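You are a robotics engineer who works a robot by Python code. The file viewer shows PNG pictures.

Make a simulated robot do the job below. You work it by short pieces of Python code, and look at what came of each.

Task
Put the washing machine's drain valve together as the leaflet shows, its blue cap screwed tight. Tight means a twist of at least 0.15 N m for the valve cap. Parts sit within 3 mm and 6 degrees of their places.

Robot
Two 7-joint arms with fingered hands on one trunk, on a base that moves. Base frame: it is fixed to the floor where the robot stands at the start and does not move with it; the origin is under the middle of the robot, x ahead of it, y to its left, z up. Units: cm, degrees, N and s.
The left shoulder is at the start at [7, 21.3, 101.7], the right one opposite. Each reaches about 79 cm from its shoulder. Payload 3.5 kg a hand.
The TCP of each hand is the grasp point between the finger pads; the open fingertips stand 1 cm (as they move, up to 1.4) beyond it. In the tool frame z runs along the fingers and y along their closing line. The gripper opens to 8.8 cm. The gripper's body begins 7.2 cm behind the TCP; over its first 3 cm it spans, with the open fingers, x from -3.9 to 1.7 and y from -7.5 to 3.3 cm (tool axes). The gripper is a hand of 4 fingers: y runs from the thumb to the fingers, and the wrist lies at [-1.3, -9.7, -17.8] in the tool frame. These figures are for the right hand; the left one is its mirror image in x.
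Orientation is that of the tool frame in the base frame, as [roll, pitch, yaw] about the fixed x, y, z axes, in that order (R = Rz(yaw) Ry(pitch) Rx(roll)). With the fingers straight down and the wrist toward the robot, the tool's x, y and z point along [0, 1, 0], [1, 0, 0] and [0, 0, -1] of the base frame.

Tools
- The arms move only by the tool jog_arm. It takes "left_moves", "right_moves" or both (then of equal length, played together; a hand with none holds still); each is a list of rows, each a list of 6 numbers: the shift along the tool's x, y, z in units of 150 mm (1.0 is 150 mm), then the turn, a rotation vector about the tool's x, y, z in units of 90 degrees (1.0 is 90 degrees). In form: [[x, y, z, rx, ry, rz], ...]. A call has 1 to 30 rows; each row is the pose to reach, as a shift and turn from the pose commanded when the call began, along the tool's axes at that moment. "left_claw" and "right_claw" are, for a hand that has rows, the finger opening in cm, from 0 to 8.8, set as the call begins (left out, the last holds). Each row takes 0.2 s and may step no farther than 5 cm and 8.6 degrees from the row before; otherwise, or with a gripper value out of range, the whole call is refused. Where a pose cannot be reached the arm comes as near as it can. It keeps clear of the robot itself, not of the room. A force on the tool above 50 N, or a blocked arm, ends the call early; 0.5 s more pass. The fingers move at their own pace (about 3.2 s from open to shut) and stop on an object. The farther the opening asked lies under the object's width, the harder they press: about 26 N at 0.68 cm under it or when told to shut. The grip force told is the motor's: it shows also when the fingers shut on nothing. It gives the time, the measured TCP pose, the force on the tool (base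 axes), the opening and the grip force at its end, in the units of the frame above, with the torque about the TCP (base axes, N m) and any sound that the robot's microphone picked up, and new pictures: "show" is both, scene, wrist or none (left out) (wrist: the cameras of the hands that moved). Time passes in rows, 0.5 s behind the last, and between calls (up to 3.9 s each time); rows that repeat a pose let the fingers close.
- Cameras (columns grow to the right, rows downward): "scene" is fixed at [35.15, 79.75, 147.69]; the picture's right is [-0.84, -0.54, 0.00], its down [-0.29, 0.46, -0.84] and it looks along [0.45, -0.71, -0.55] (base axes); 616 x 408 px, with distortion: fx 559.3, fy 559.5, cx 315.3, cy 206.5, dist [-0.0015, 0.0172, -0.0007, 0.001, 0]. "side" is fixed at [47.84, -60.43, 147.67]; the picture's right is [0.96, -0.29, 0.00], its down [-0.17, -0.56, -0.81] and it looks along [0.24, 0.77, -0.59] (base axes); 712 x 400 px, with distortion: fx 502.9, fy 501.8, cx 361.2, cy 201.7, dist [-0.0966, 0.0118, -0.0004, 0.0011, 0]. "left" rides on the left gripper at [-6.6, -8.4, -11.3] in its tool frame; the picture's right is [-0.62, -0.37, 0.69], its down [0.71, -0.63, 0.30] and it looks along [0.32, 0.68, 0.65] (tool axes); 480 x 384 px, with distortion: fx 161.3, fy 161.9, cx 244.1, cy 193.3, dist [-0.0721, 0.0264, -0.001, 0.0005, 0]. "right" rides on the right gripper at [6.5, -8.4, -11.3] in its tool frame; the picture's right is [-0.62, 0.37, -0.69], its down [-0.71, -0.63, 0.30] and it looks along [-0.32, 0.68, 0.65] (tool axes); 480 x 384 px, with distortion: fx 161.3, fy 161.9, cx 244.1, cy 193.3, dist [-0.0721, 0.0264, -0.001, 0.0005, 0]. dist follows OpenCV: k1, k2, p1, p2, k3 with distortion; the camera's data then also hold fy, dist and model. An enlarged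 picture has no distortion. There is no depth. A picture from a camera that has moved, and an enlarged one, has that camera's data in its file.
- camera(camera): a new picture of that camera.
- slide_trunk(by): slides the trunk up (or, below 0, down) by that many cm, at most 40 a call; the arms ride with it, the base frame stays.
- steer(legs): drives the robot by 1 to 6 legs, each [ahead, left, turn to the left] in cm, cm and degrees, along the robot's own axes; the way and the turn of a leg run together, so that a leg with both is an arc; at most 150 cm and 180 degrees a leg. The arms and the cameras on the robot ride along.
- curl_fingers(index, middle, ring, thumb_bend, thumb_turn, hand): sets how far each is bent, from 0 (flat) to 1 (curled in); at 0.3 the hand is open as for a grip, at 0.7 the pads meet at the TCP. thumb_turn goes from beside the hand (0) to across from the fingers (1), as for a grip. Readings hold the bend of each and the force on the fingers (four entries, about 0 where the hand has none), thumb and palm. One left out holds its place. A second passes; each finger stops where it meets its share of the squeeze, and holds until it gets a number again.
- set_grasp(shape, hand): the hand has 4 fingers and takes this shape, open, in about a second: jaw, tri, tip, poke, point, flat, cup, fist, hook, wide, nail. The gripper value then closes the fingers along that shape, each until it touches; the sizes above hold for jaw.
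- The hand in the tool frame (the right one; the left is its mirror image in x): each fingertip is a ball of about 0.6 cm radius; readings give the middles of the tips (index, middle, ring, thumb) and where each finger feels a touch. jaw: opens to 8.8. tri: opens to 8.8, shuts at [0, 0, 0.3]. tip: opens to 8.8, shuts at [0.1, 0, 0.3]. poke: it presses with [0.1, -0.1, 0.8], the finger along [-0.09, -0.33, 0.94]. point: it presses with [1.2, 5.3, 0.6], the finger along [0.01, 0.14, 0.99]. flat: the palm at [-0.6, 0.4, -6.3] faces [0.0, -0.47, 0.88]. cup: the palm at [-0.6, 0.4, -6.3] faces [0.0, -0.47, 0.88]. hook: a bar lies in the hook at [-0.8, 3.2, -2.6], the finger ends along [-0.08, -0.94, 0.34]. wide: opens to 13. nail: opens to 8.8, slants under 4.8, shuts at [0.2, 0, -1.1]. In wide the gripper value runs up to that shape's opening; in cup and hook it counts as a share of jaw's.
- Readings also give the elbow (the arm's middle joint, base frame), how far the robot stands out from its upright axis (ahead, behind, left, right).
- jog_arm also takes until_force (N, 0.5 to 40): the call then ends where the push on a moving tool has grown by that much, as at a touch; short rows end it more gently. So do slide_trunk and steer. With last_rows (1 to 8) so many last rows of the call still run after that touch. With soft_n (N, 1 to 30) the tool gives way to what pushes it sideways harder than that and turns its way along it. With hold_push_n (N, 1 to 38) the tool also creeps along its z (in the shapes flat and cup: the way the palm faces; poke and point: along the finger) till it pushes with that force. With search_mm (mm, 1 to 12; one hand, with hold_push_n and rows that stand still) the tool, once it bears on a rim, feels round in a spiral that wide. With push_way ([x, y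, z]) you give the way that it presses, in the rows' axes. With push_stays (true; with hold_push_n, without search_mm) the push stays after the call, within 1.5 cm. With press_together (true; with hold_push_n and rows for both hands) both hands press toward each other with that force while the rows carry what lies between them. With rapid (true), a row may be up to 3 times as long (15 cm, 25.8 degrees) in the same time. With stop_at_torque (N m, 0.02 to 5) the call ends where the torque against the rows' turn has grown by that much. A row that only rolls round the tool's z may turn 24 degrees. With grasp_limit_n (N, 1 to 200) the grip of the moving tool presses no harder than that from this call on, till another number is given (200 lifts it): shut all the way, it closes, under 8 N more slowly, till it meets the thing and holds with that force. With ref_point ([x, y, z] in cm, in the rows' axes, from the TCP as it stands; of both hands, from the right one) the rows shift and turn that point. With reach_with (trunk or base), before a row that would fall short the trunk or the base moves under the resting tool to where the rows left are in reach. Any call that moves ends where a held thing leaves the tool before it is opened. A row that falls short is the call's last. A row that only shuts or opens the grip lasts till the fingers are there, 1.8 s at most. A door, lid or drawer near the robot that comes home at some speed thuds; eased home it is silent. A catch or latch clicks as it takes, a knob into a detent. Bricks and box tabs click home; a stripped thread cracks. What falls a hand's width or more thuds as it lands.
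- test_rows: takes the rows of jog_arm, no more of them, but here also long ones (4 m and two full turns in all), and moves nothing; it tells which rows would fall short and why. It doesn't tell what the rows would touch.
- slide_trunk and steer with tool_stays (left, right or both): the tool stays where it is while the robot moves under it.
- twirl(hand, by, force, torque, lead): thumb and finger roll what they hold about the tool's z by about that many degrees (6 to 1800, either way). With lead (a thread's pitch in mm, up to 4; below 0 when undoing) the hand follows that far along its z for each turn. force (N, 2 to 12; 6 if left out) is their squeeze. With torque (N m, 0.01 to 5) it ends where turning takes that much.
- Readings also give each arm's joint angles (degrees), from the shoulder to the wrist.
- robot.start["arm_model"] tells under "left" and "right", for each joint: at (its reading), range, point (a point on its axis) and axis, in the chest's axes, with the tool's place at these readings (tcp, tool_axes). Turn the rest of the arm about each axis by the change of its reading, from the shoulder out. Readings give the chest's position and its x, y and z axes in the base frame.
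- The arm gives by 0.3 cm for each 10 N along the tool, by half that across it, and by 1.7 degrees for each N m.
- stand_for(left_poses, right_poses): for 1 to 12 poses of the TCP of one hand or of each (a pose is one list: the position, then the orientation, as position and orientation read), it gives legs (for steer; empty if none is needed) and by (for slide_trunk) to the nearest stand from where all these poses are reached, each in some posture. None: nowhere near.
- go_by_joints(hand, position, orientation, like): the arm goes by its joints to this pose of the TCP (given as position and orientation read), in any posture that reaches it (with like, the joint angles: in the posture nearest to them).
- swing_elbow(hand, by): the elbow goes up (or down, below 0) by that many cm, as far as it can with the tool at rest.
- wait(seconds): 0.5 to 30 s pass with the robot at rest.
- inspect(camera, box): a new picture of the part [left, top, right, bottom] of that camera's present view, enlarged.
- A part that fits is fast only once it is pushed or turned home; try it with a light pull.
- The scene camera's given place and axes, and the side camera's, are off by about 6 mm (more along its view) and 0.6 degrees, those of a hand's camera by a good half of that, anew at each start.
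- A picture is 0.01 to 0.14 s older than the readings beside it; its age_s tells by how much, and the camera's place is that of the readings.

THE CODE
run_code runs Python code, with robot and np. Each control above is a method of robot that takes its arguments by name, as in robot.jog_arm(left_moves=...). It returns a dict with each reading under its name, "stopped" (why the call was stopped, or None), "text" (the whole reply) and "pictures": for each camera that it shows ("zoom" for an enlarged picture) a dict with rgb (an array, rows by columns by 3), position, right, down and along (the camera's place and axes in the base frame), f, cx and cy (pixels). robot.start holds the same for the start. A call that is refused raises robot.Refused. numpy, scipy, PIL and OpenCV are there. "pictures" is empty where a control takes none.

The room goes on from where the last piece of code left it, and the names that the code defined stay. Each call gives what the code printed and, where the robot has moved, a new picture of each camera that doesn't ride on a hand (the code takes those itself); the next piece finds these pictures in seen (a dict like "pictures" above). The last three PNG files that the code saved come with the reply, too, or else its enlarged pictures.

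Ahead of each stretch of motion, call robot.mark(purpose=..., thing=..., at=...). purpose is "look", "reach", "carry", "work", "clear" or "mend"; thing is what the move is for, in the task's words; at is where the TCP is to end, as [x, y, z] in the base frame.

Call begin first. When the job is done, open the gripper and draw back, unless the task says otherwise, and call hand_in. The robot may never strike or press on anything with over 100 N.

Request:
begin()

```text
The code runs in /workdir/runs/start0.
clock: 0.0
left_position: [48.39, 24.13, 103.7]
left_orientation: [-179.9, 0.0, 90.0]
left_wrist_force: [-1.0, -0.5, -0.7]
left_wrist_torque: [-0.01, 0.01, 0.01]
left_gripper_width: 8.76
left_grasp_force: 0.0
left_shape: jaw
left_bend: [0.3, 0.3, 0.3, 0.3, 0.97]
left_finger forces: [0.1, 0.0, 0.1, 0.0, 0.0, 0.0]
left_fingertips: [[-0.57, 4.89, 0.21], [0.96, 5.04, 0.33], [2.23, 5.0, -0.03], [-0.02, -4.98, 0.09]]
left_joint angles: [169.9, -19.7, -33.3, 111.2, -40.9, -24.8, 8.1]
left_elbow: [14.24, 12.88, 128.91]
right_position: [47.49, -18.01, 103.75]
right_orientation: [-179.9, -0.1, 90.0]
right_wrist_force: [0.2, -0.3, 0.9]
right_wrist_torque: [0.01, 0.02, -0.01]
right_gripper_width: 8.76
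right_grasp_force: 0.1
right_shape: jaw
right_bend: [0.3, 0.3, 0.3, 0.3, 0.97]
right_finger forces: [0.1, 0.1, 0.1, 0.1, 0.1, 0.1]
right_fingertips: [[0.46, 4.9, 0.2], [-0.87, 5.02, 0.37], [-2.33, 4.99, 0.03], [0.02, -4.97, 0.09]]
right_joint angles: [169.9, 25.7, 35.7, 113.1, 46.6, -23.3, -12.0]
right_elbow: [14.34, -32.57, 128.44]
trunk travel left (down, up): [-58.1, 25.9]
robot x, y, heading: [0.46, -0.45, -0.1]
stands out: [54.8, 26.5, 30.4, 39.8]
chest position: [0.2, -0.1, 101.7]
chest axes: [[1.0, 0.0, -0.0023], [0.0, 1.0, 0.0004], [0.0023, -0.0004, 1.0]]
at 0 s; pictures: scene, side
```

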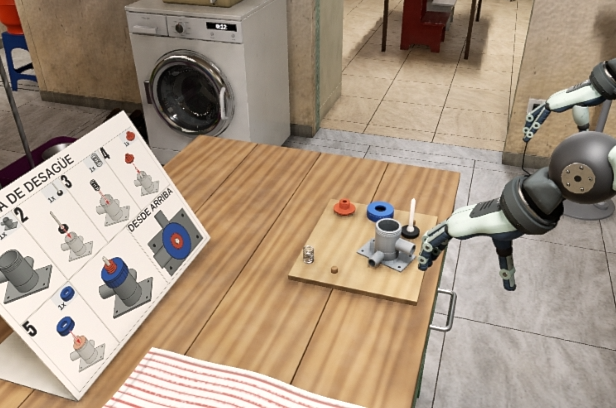

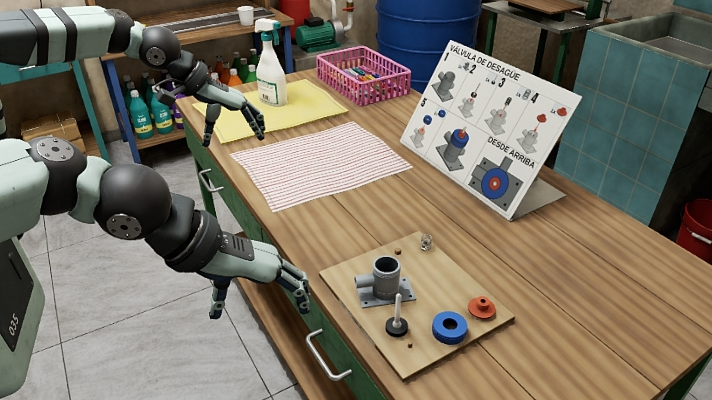

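```python
from PIL import Image
def save(p,name): Image.fromarray(np.asarray(p['rgb']).astype('uint8')).save(name)
a=robot.inspect(camera='side',box=[395,35,590,225]); save(a['pictures']['zoom'],'a.png')
b=robot.inspect(camera='scene',box=[0,105,220,405]); save(b['pictures']['zoom'],'b.png')
c=robot.inspect(camera='side',box=[330,220,520,380]); save(c['pictures']['zoom'],'c.png')
print(c['text']); print({k:(v if k!='rgb' else v.shape) for k,v in c['pictures']['zoom'].items()})
print(robot.start.keys()); print(robot.start['arm_model'])
```

```text
2.42 times; it has an f, cx and cy of its own
{'position': array([ 47.84, -60.43, 147.67]), 'right': array([ 0.9561, -0.2932,  0.    ]), 'down': array([-0.1722, -0.5617, -0.8092]), 'along': array([ 0.2373,  0.7737, -0.5875]), 'f': 1217.1, 'cx': 197.9, 'cy': -44.5, 'age_s': 0.029, 'rgb': (398, 712, 3)}
dict_keys(['stopped', 'text', 'clock', 'left_position', 'left_orientation', 'left_wrist_force', 'left_wrist_torque', 'left_gripper_width', 'left_grasp_force', 'left_shape', 'left_bend', 'left_finger forces', 'left_fingertips', 'left_joint angles', 'left_elbow', 'right_position', 'right_orientation', 'right_wrist_force', 'right_wrist_torque', 'right_gripper_width', 'right_grasp_force', 'right_shape', 'right_bend', 'right_finger forces', 'right_fingertips', 'right_joint angles', 'right_elbow', 'trunk travel left (down, up)', 'robot x, y, heading', 'stands out', 'chest position', 'chest axes', 'pictures', 'arm_model'])
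{'left': {'at': [169.86, -19.69, -33.26, 111.19, -40.87, -24.83, 8.08], 'range': [[-66.0, 170.0], [-23.0, 147.0], [-147.0, 147.0], [2.0, 144.0], [-84.0, 84.0], [-115.0, 115.0], [-172.0, 172.0]], 'point': [[6.77, 14.58, 0.03], [6.77, 21.33, 0.02], [8.22, 18.35, 8.23], [14.07, 12.89, 27.49], [31.77, 25.89, 23.36], [38.14, 25.46, 19.95], [41.46, 25.46, 15.57]], 'axis': [[0.0, -1.0, 0.0004], [-0.9848, 0.0001, 0.1739], [-0.1637, 0.3365, -0.9273], [-0.4912, 0.7874, 0.3725], [0.4618, -0.1271, 0.8778], [-0.1119, -0.9901, -0.0846], [-0.6046, 0.0003, 0.7965]], 'slides': [False, False, False, False, False, False, False], 'tcp': [47.89, 24.19, 2.2], 'tool_axes': [[-0.0001, 1.0, -0.0004], [1.0, 0.0001, 0.0035], [0.0035, -0.0004, -1.0]]}, 'right': {'at': [169.85, 25.69, 35.73, 113.15, 46.64, -23.31, -12.02], 'range': [[-66.0, 170.0], [-23.0, 147.0], [-147.0, 147.0], [2.0, 144.0], [-84.0, 84.0], [-115.0, 115.0], [-172.0, 172.0]], 'point': [[6.77, -14.5, 0.04], [6.77, -21.25, 0.04], [8.16, -25.09, 7.9], [13.83, -32.51, 26.54], [31.03, -18.57, 23.49], [37.27, -19.17, 19.9], [40.6, -19.17, 15.52]], 'axis': [[0.0, -1.0, 0.0004], [0.9848, -0.0001, -0.1739], [0.1567, -0.4331, 0.8876], [-0.5139, 0.7317, 0.4478], [-0.4757, 0.1914, -0.8586], [-0.1663, -0.978, -0.1259], [0.605, -0.0004, -0.7962]], 'slides': [False, False, False, False, False, False, False], 'tcp': [47.03, -17.91, 2.16], 'tool_axes': [[0.0004, 1.0, -0.0001], [1.0, -0.0004, 0.004], [0.004, -0.0001, -1.0]]}}
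at 0 s; pictures: a.png, b.png, c.png
```

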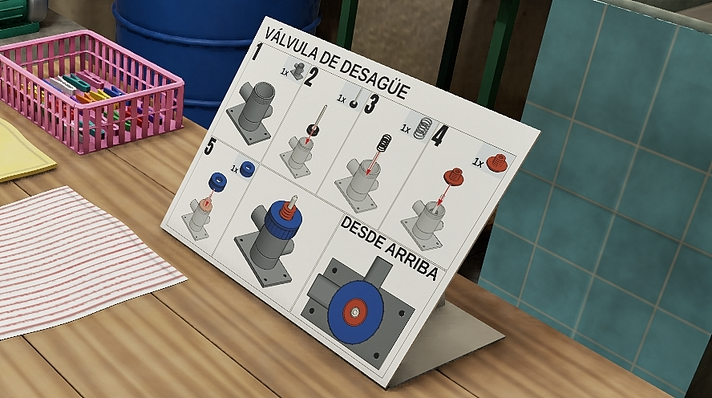

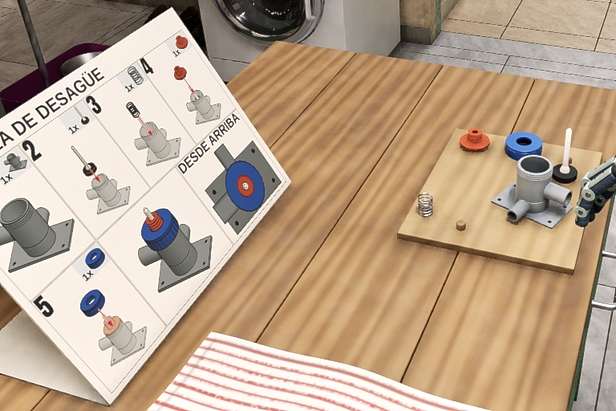

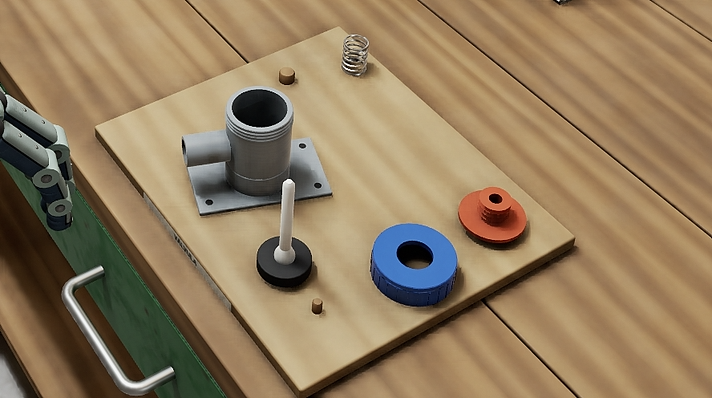

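```python
def zoom(cam,box,name=None,scale=1):
    r=robot.inspect(camera=cam,box=box); p=r['pictures']['zoom']
    if name:
        im=Image.fromarray(np.asarray(p['rgb']).astype('uint8'))
        if scale!=1: im=im.resize((int(im.width*scale),int(im.height*scale)),Image.LANCZOS)
        im.save(name)
    return p
zoom('side',[425,55,535,125],'a.png',2)
zoom('side',[470,80,580,160],'b.png',2)
zoom('side',[405,100,530,205],'c.png',2)
```

```text
at 0 s; pictures: a.png, b.png, c.png
```

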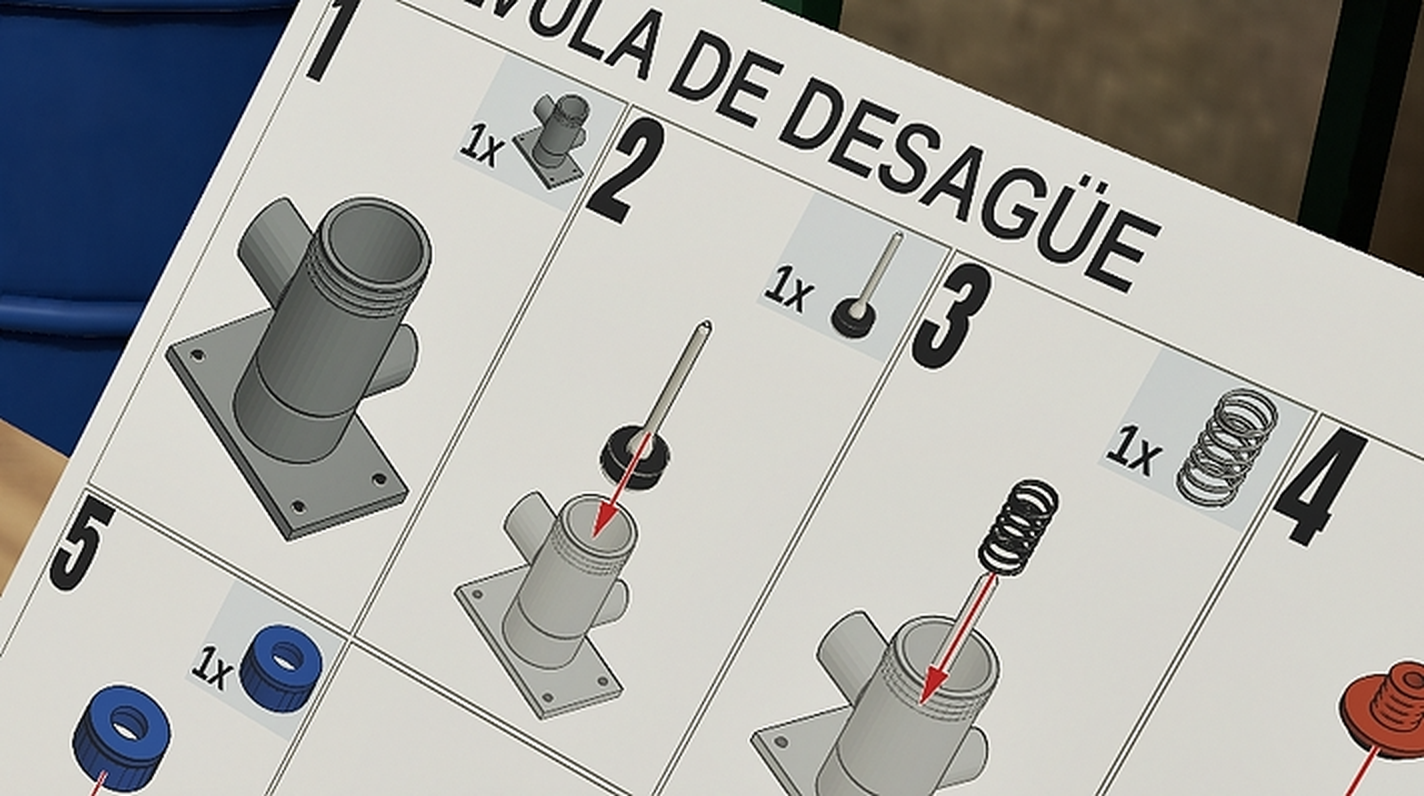

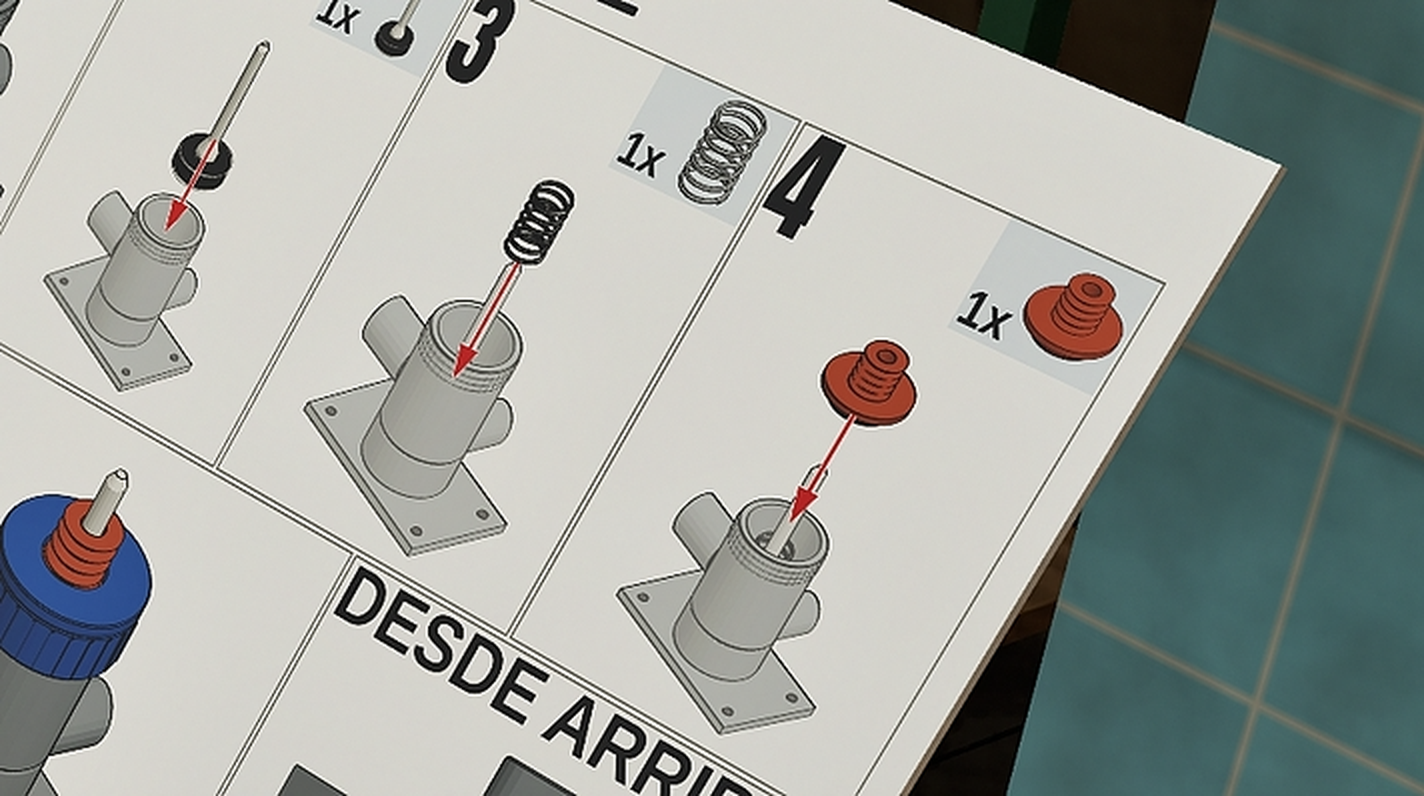

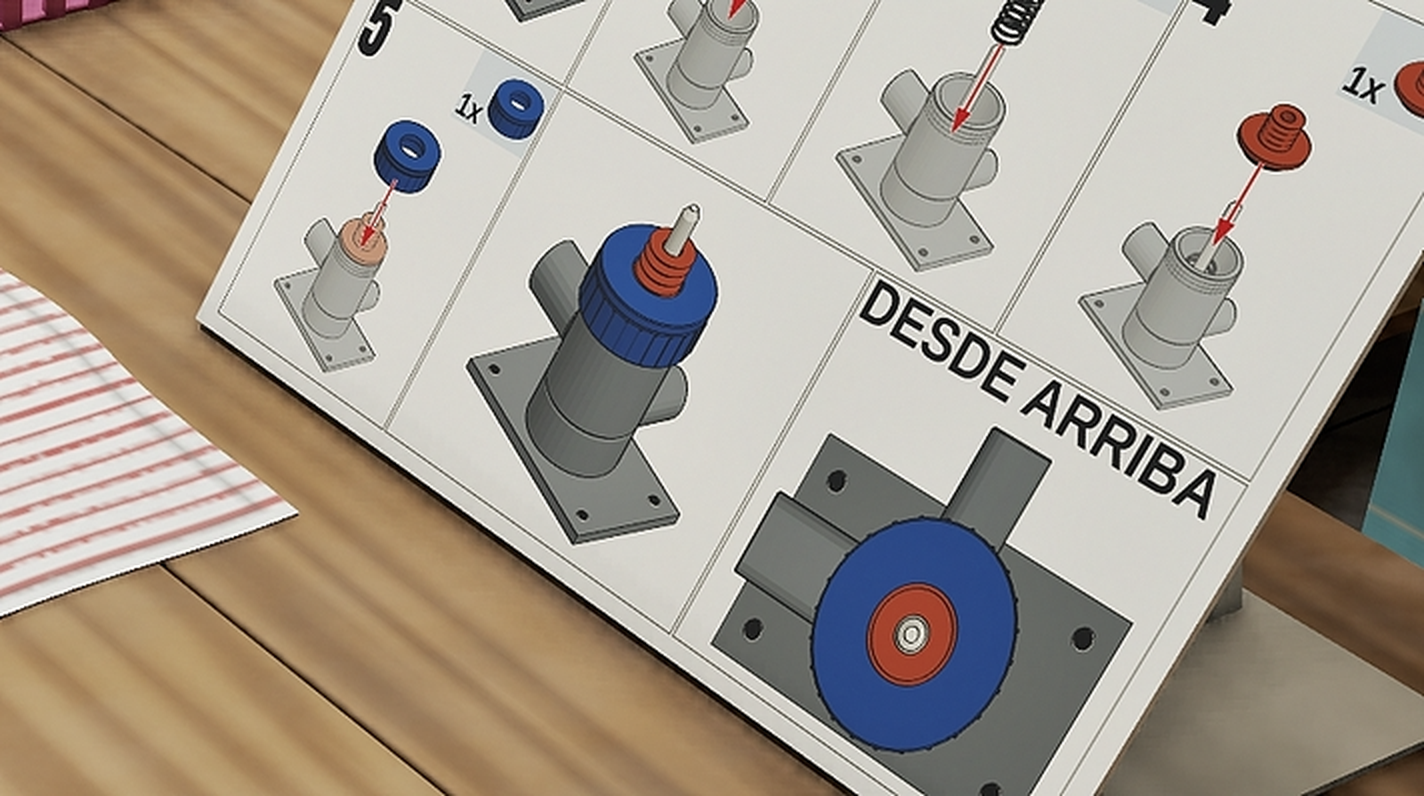

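```python
S1=zoom('side',[350,228,470,295],'a.png',2)
S2=zoom('side',[380,285,500,352],'b.png',2)
C1=zoom('scene',[325,190,428,258],'c.png',2)
for p in (S1,S2,C1): print({k:(v if k!='rgb' else v.shape) for k,v in p.items()})
```

```text
{'position': array([ 47.84, -60.43, 147.67]), 'right': array([ 0.9561, -0.2932,  0.    ]), 'down': array([-0.1722, -0.5617, -0.8092]), 'along': array([ 0.2373,  0.7737, -0.5875]), 'f': 2945.8, 'cx': 67.8, 'cy': -154.4, 'age_s': 0.029, 'rgb': (398, 712, 3)}
{'position': array([ 47.84, -60.43, 147.67]), 'right': array([ 0.9561, -0.2932,  0.    ]), 'down': array([-0.1722, -0.5617, -0.8092]), 'along': array([ 0.2373,  0.7737, -0.5875]), 'f': 2882.5, 'cx': -101.9, 'cy': -479.8, 'age_s': 0.029, 'rgb': (398, 712, 3)}
{'position': array([ 35.15,  79.75, 147.69]), 'right': array([-0.844 , -0.5363,  0.    ]), 'down': array([-0.2931,  0.4613, -0.8374]), 'along': array([ 0.4491, -0.7068, -0.5465]), 'f': 3346.2, 'cx': -58.0, 'cy': 100.5, 'age_s': 0.054, 'rgb': (411, 616, 3)}
at 0 s; pictures: a.png, b.png, c.png
```

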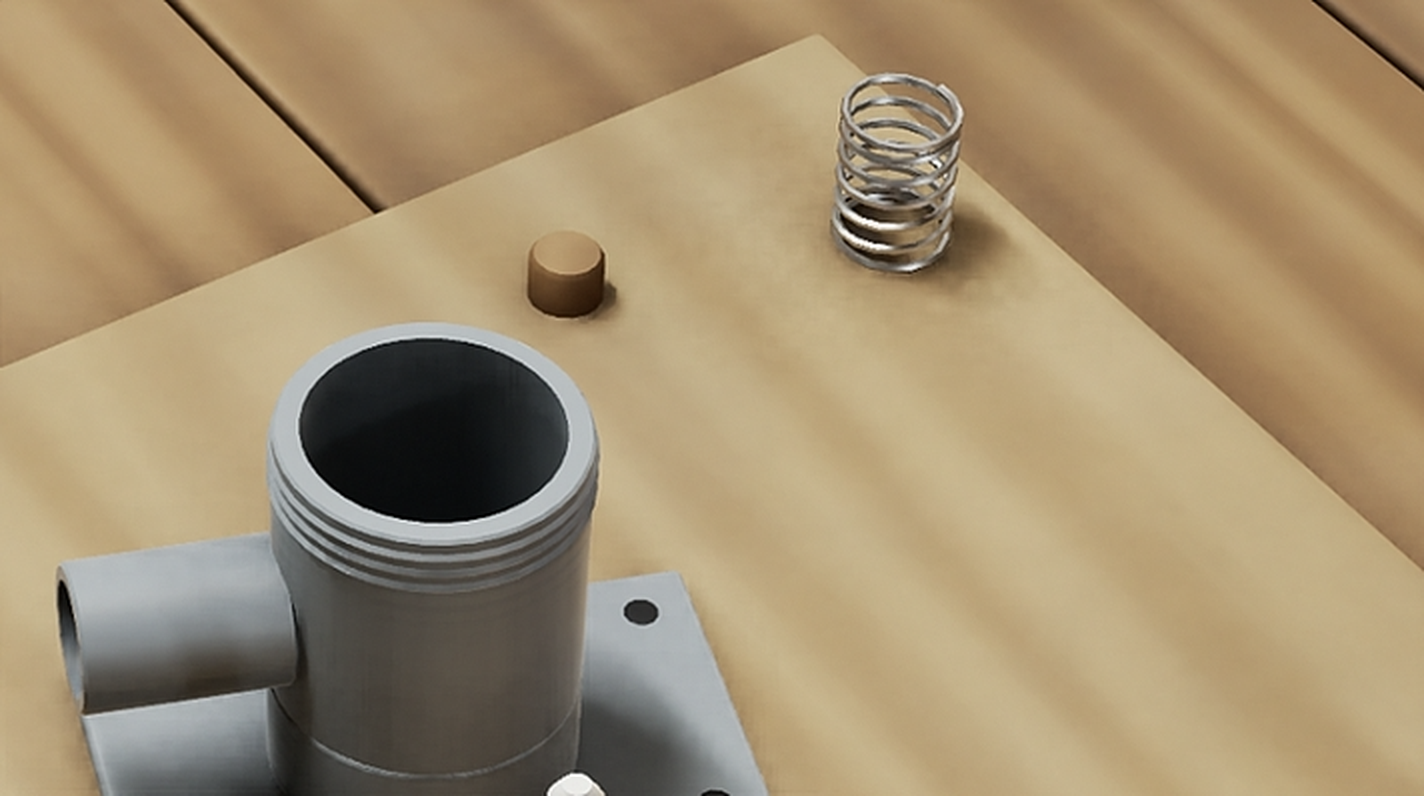

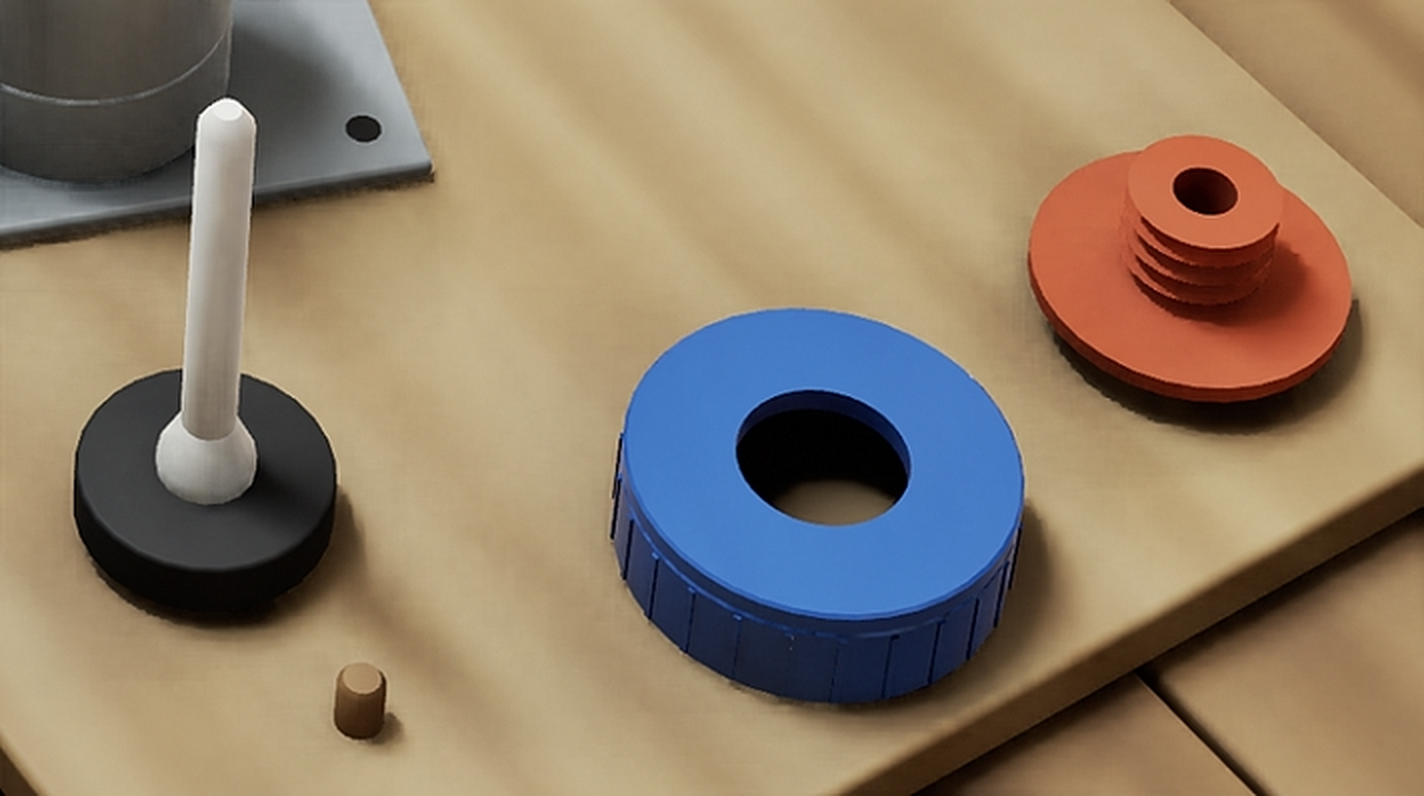

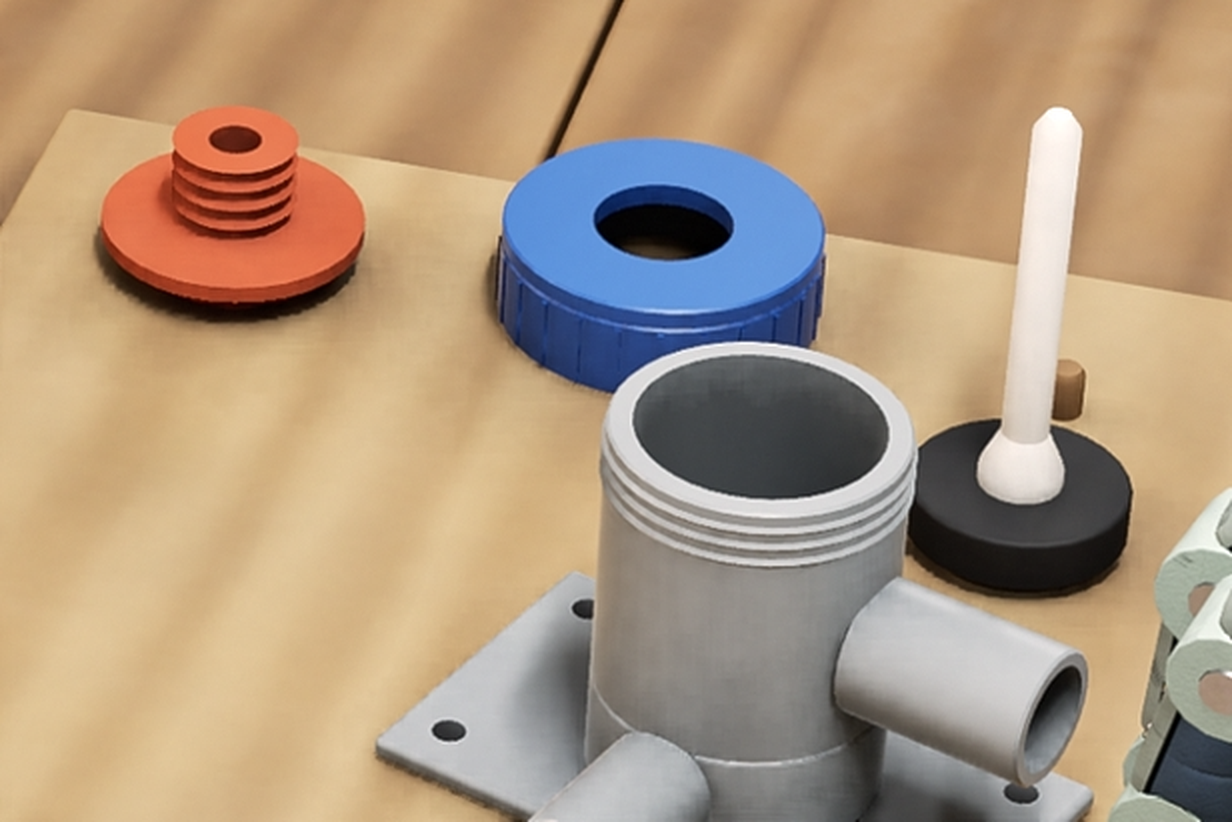

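```python
C2=zoom('scene',[285,215,425,308],'a.png',2)
r=robot.camera(camera='right'); R0=r['pictures']['right']; Image.fromarray(R0['rgb']).resize((960,768),Image.LANCZOS).save('b.png')
r=robot.camera(camera='left'); L0=r['pictures']['left']; Image.fromarray(L0['rgb']).resize((960,768),Image.LANCZOS).save('c.png')
for p in (C2,R0,L0): print({k:(v if k!='rgb' else v.shape) for k,v in p.items()})
```

```text
{'position': array([ 35.15,  79.75, 147.69]), 'right': array([-0.844 , -0.5363,  0.    ]), 'down': array([-0.2931,  0.4613, -0.8374]), 'along': array([ 0.4491, -0.7068, -0.5465]), 'f': 2460.2, 'cx': 133.5, 'cy': -36.8, 'age_s': 0.054, 'rgb': (411, 616, 3)}
{'position': array([ 39.17, -11.36, 114.96]), 'right': array([ 0.3697, -0.6187,  0.6933]), 'down': array([-0.629 , -0.7158, -0.3032]), 'along': array([ 0.6838, -0.324 , -0.6538]), 'f': 161.3, 'cx': 244.1, 'cy': 193.3, 'fy': 161.9, 'dist': array([-0.0721,  0.0264, -0.001 ,  0.0005,  0.    ]), 'model': 'radial', 'age_s': 0.034, 'rgb': (384, 480, 3)}
{'position': array([ 39.9 ,  17.61, 114.95]), 'right': array([-0.369 , -0.6185, -0.6938]), 'down': array([-0.6302,  0.7152, -0.3024]), 'along': array([ 0.6831,  0.3256, -0.6536]), 'f': 161.3, 'cx': 244.1, 'cy': 193.3, 'fy': 161.9, 'dist': array([-0.0721,  0.0264, -0.001 ,  0.0005,  0.    ]), 'model': 'radial', 'age_s': 0.035, 'rgb': (384, 480, 3)}
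at 0 s; pictures: a.png, b.png, c.png
```

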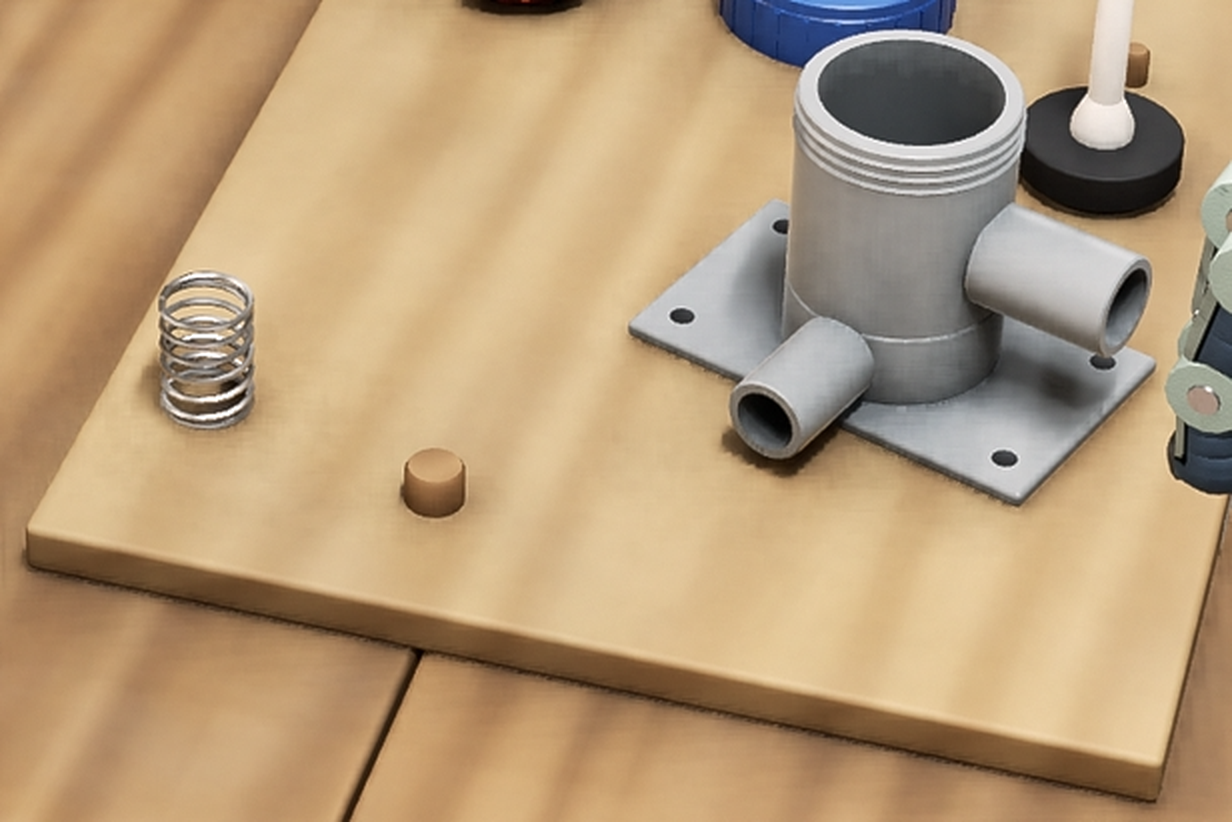

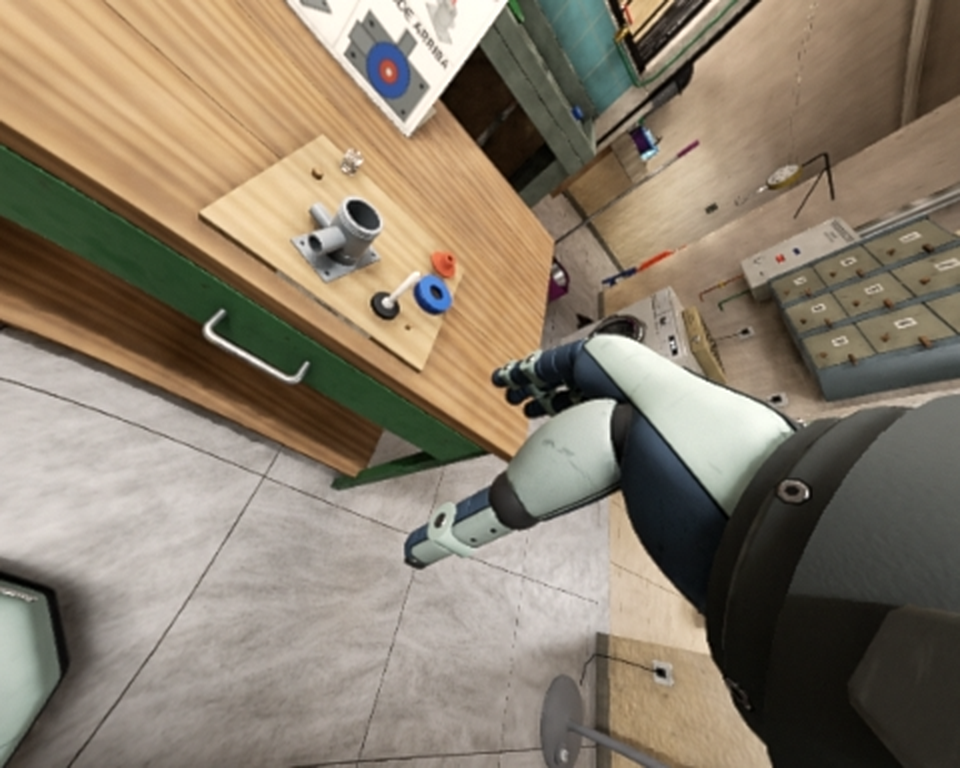

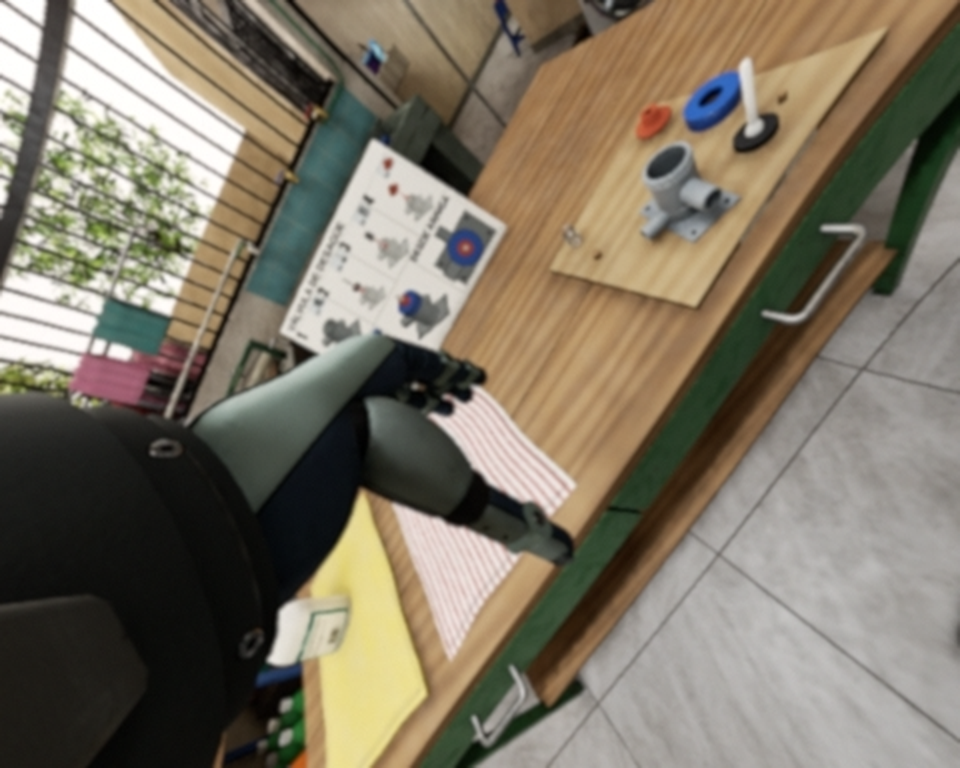

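```python
R1=zoom('right',[140,65,220,145],'a.png',2)
R2=zoom('right',[165,115,245,190],'b.png',2)
L1=zoom('left',[310,20,410,125],'c.png',2)
for p in (R1,R2,L1): print({k:(v if k!='rgb' else v.shape) for k,v in p.items()})
def ray(p,u,v):
    d=np.array(p['along'])+np.array(p['right'])*(u-p['cx'])/p['f']+np.array(p['down'])*(v-p['cy'])/p['f']
    return np.array(p['position'],float),d/np.linalg.norm(d)
def proj(p,X):
    d=np.asarray(X,float)-p['position']; z=d@p['along']
    return np.stack([p['cx']+p['f']*(d@p['right'])/z,p['cy']+p['f']*(d@p['down'])/z],-1)
def tri(obs,s=2):
    A=np.zeros((3,3));b=np.zeros(3);rs=[]
    for p,u,v in obs:
        o,d=ray(p,(u+.5)/s-.5,(v+.5)/s-.5);M=np.eye(3)-np.outer(d,d);A+=M;b+=M@o;rs.append((o,M))
    X=np.linalg.solve(A,b)
    return X.round(2),[round(float(np.linalg.norm(M@(X-o))),2) for o,M in rs]
print('body',tri([(S1,434,430),(C1,761,426)]))
print('tip',tri([(S2,227,109),(C1,1058,113)]))
print('cap',tri([(S2,823,457),(C1,664,222)]))
print('red',tri([(S2,1205,191),(C1,235,138)]))
print('spring',tri([(S1,902,112),(C2,206,295)]))
print('peg',tri([(S1,567,251),(C2,435,465)]))
print('corner',tri([(S1,818,35),(C2,27,527)]))
```

```text
{'position': array([ 39.17, -11.36, 114.96]), 'right': array([ 0.3697, -0.6187,  0.6933]), 'down': array([-0.629 , -0.7158, -0.3032]), 'along': array([ 0.6838, -0.324 , -0.6538]), 'f': 724.6, 'cx': 539.9, 'cy': 601.4, 'age_s': 0.034, 'rgb': (384, 480, 3)}
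{'position': array([ 39.17, -11.36, 114.96]), 'right': array([ 0.3697, -0.6187,  0.6933]), 'down': array([-0.629 , -0.7158, -0.3032]), 'along': array([ 0.6838, -0.324 , -0.6538]), 'f': 804.6, 'cx': 440.9, 'cy': 400.3, 'age_s': 0.034, 'rgb': (384, 480, 3)}
{'position': array([ 39.9 ,  17.61, 114.95]), 'right': array([-0.369 , -0.6185, -0.6938]), 'down': array([-0.6302,  0.7152, -0.3024]), 'along': array([ 0.6831,  0.3256, -0.6536]), 'f': 556.3, 'cx': -176.2, 'cy': 623.5, 'age_s': 0.035, 'rgb': (384, 480, 3)}
body (array([70.32, -0.47, 87.38]), [0.59, 0.59])
tip (array([69.27, -9.09, 88.94]), [0.58, 0.58])
cap (array([ 77.57, -12.12,  82.24]), [0.6, 0.6])
red (array([84.95, -9.65, 82.85]), [0.58, 0.58])
spring (array([82.22,  8.87, 83.07]), [0.52, 0.52])
peg (array([76.31,  9.19, 81.18]), [0.59, 0.59])
corner (array([83.18, 14.46, 80.12]), [0.55, 0.55])
at 0 s; pictures: a.png, b.png, c.png
```

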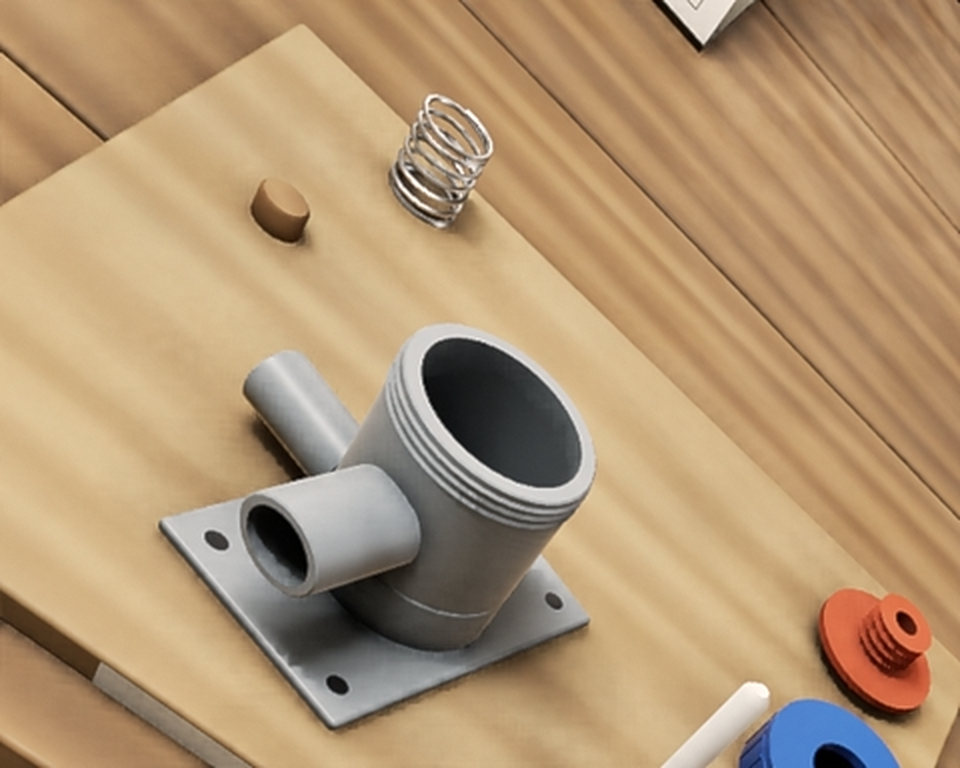

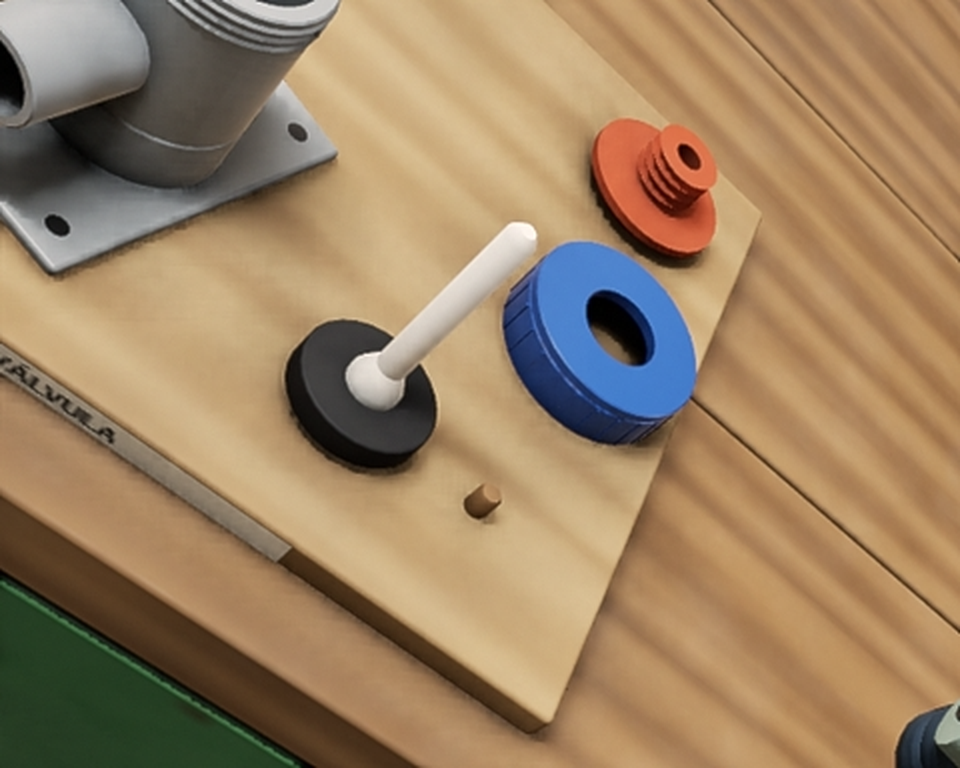

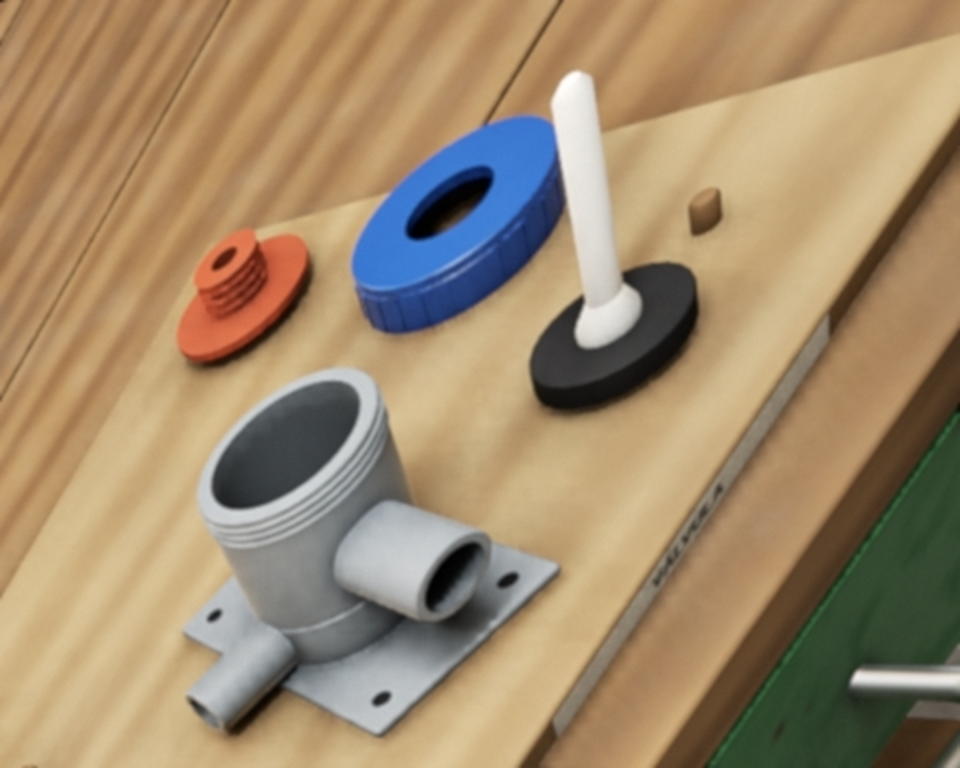

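```python
from scipy.spatial.transform import Rotation as Rot, Slerp
from scipy.optimize import least_squares
for p in (S1,S2): p['cam']='side'
for p in (C1,C2): p['cam']='scene'
for p in (R1,R2): p['cam']='right'
L1['cam']='left'
_z=zoom
def zoom(cam,box,name=None,scale=2):
    p=_z(cam,[int(round(b)) for b in box],name,scale); p['cam']=cam; return p
OBS={'body':[(S1,434,430),(C1,761,426),(R1,502,412),(L1,287,444)],
'tip':[(S2,227,109),(C1,1058,113),(R2,526,231),(L1,573,78)],
'cap':[(S2,823,457),(C1,664,222),(R2,620,328),(L1,450,203)],
'red':[(S2,1205,191),(C1,235,138),(R2,688,156),(R1,906,623),(L1,224,259)],
'spring':[(S1,902,112),(C2,206,295),(R1,459,128)],
'peg1':[(S1,567,251),(C2,435,465),(R1,286,201)],
'peg2':[(S2,360,678),(R2,489,493),(L1,704,197),(C1,1068,370)],
'cFL':[(S1,818,35),(C2,27,527),(R1,302,25)],
'cFR':[(C1,69,110),(R2,761,213)],
'hA':[(C2,1004,458),(R1,216,540),(L1,381,698)],
'hB':[(C2,1102,361),(R1,338,685),(R2,57,225),(L1,508,580)],
'hC':[(R1,554,601),(R2,297,132),(S2,363,128)],
'hD':[(S1,641,612),(C2,681,316),(C1,448,730),(L1,214,615)]}
CAMS=['side','scene','right','left']
COR={c:np.zeros(6) for c in CAMS}
def cor(p,C=None):
    c=(C or COR)[p['cam']]
    M=np.array([p['right'],p['down'],p['along']],float).T
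    M2=M@Rot.from_rotvec(np.radians(c[3:])).as_matrix()
    q=dict(p); q['position']=p['position']+M@c[:3]; q['right'],q['down'],q['along']=M2.T
    return q
def BA(extra=None):
    global COR,PT
    names=list(OBS); X0=np.array([tri(OBS[n])[0] for n in names])
    def res(x):
        C={c:x[6*i:6*i+6] for i,c in enumerate(CAMS)}; X=dict(zip(names,x[24:].reshape(-1,3))); r=[]; cache={}
        for n in names:
            for p,u,v in OBS[n]:
                if id(p) not in cache: cache[id(p)]=cor(p,C)
                q=cache[id(p)]
                r+=list((proj(q,X[n])*2+.5-[u,v])/p.get('sig',1.5))
        for c in CAMS:
            s=np.array([.35,.35,.6,.35,.35,.35])*(1 if c in('side','scene') else .55)
            r+=list(C[c]/s)
        r+=[(X['hA'][2]-X[k][2])/.03 for k in('hB','hC','hD')]+[(X['cFL'][2]-X['cFR'][2])/.03]
        if extra: r+=extra(C,X)
        return np.array(r)
    s=least_squares(res,np.r_[np.zeros(24),X0.ravel()],loss='soft_l1',f_scale=2)
    COR={c:s.x[6*i:6*i+6] for i,c in enumerate(CAMS)}; PT=dict(zip(names,s.x[24:].reshape(-1,3)))
    sd=np.sqrt(np.diag(np.linalg.inv(s.jac.T@s.jac)))[24:].reshape(-1,3)
    print('rms',np.sqrt(np.mean(s.fun**2)).round(2))
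    for c in CAMS: print(c,COR[c].round(2))
    for n,d in zip(names,sd): print(n,PT[n].round(2),d.round(2),[round(float(np.linalg.norm(proj(cor(p),PT[n])*2+.5-[u,v])),1) for p,u,v in OBS[n]])
BA()
D=[180,0,90]
print(robot.stand_for(right_poses=[[69.3,-9,88]+D,[70,-.5,100]+D,[85,-9.6,82]+D,[82.2,8.9,82.5]+D,[77.5,-12,81.5]+D,[70,-.5,87,180,0,150],[70,-.5,87,180,0,60]])['text'])
```

```text
rms 0.44
side [-0.2  -0.04 -0.28  0.12 -0.26 -0.02]
scene [-0.1   0.02  0.3   0.3  -0.22 -0.03]
right [-0.03  0.07 -0.03  0.11 -0.12  0.11]
left [-0.07 -0.05  0.14  0.07  0.08 -0.11]
body [70.3  -0.17 87.82] [0.23 0.16 0.23] [1.0, 0.5, 2.2, 2.0]
tip [69.29 -8.83 89.34] [0.23 0.17 0.22] [0.5, 1.3, 0.3, 0.9]
cap [ 77.59 -11.84  82.68] [0.27 0.19 0.26] [0.4, 0.3, 0.3, 0.7]
red [84.96 -9.31 83.28] [0.3  0.19 0.26] [0.2, 0.5, 0.3, 0.8, 1.1]
spring [82.1   9.21 83.56] [0.29 0.18 0.26] [1.1, 1.8, 0.8]
peg1 [76.22  9.46 81.68] [0.26 0.17 0.26] [1.9, 0.7, 2.4]
peg2 [ 70.14 -12.81  81.67] [0.24 0.18 0.26] [0.3, 0.3, 1.5, 0.6]
cFL [83.03 14.78 80.66] [0.3  0.18 0.27] [0.3, 0.2, 0.4]
cFR [ 90.12 -12.13  80.66] [0.34 0.21 0.28] [0.2, 0.2]
hA [66.41  2.3  81.22] [0.23 0.16 0.26] [1.0, 0.2, 1.0]
hB [66.05 -1.9  81.22] [0.23 0.16 0.26] [0.6, 0.8, 0.3, 0.7]
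hC [74.19 -2.65 81.22] [0.26 0.17 0.26] [0.6, 0.3, 0.2]
hD [74.58  1.56 81.2 ] [0.26 0.17 0.26] [1.0, 0.7, 0.3, 0.9]
legs: [[22.5, 7.5, 0.0]]
by: 0.0
at 0 s; pictures: scene, side
```

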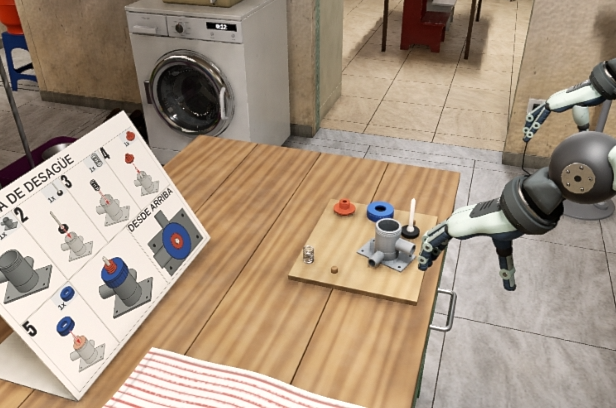

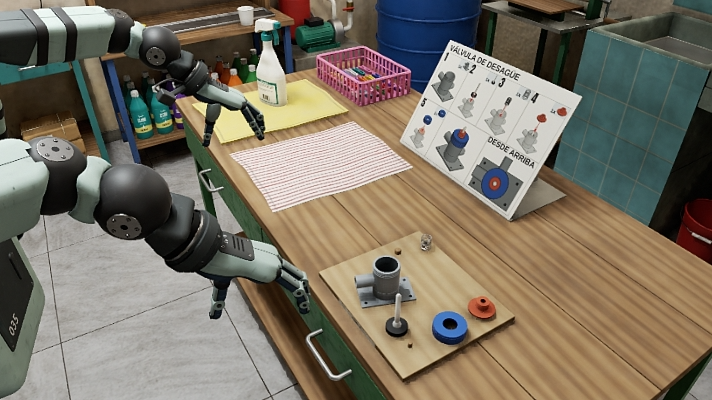

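```python
import cv2
def onz(p,u,v,z,s=2):
    o,d=ray(cor(p),(u+.5)/s-.5,(v+.5)/s-.5); return o+d*(z-o[2])/d[2]
def onaxis(p,u,v,xy,s=2):
    o,d=ray(cor(p),(u+.5)/s-.5,(v+.5)/s-.5); t=((np.array(xy[:2])-o[:2])@d[:2])/(d[:2]@d[:2]); return o+t*d
def wid(p,px,X): q=cor(p); return px/2/q['f']*((X-q['position'])@q['along'])
print('bore',wid(S1,569-300,PT['body']),'outer',wid(S1,599-268,PT['body']))
print('disc',wid(S2,336-75,PT['tip']-[0,0,7.6]),'stem',wid(S2,58,PT['tip']-[0,0,1]),'cone',wid(S2,101,PT['tip']-[0,0,7.6]),'disc top',onaxis(S2,206,468,PT['tip']))
print('cap',wid(S2,1025-622,PT['cap']),'hole',wid(S2,910-737,PT['cap']))
print('red',wid(C1,366-101,PT['red']-[0,0,1.8]),'boss',wid(C1,299-173,PT['red']),'hole',wid(C1,262-209,PT['red']),'flange top',onaxis(C1,233,217,PT['red']))
print('spring',wid(S1,964-841,PT['spring']),onaxis(S1,891,232,PT['spring']))
def und(p,u,v):
    K=np.array([[p['f'],0,p['cx']],[0,p['fy'],p['cy']],[0,0,1]])
    x,y=cv2.undistortPoints(np.array([[[u,v]]],float),K,np.array(p['dist']))[0,0]
    return p['cx']+x*p['f'],p['cy']+y*p['f']
sc=dict(seen['scene'],cam='scene'); sd_=dict(seen['side'],cam='side')
for u,v in[(460,173),(411,406)]: print('edge',onz(sc,*und(sc,u,v),79.5,1))
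for u,v in[(176,100),(388,398)]: print('edge',onz(sd_,*und(sd_,u,v),79.5,1))
print('leaflet',onz(sd_,*und(sd_,510,220),79.5,1),onz(sd_,*und(sd_,400,141),79.5,1))
zoom('side',[200,255,320,325],'a.png')
zoom('scene',[410,215,525,295],'b.png')
zoom('side',[0,130,330,400],'c.png')
```

```text
bore 3.9881443132643963 outer 4.907344861303031
disc 3.800706177038218 stem 0.8057015933600231 cone 1.4707713558653641 disc top [69.28920118 -8.83253721 81.91297598]
cap 5.80220504837859 hole 2.490772886772943
red 4.798192796654036 boss 2.263032925196606 hole 0.9519106748842867 flange top [84.9426173  -9.31789576 81.60522857]
spring 2.0852484054480382 [82.1055583   9.21317219 80.85786783]
edge [ 70.39677518 -41.11807172  79.5       ]
edge [52.00724618 28.21845023 79.5       ]
edge [ 32.77076417 103.16071354  79.5       ]
edge [ 63.91359652 -20.05725108  79.5       ]
leaflet [104.42045018  13.67133445  79.5       ] [93.55537578 54.59562993 79.5       ]
at 0 s; pictures: a.png, b.png, c.png
```

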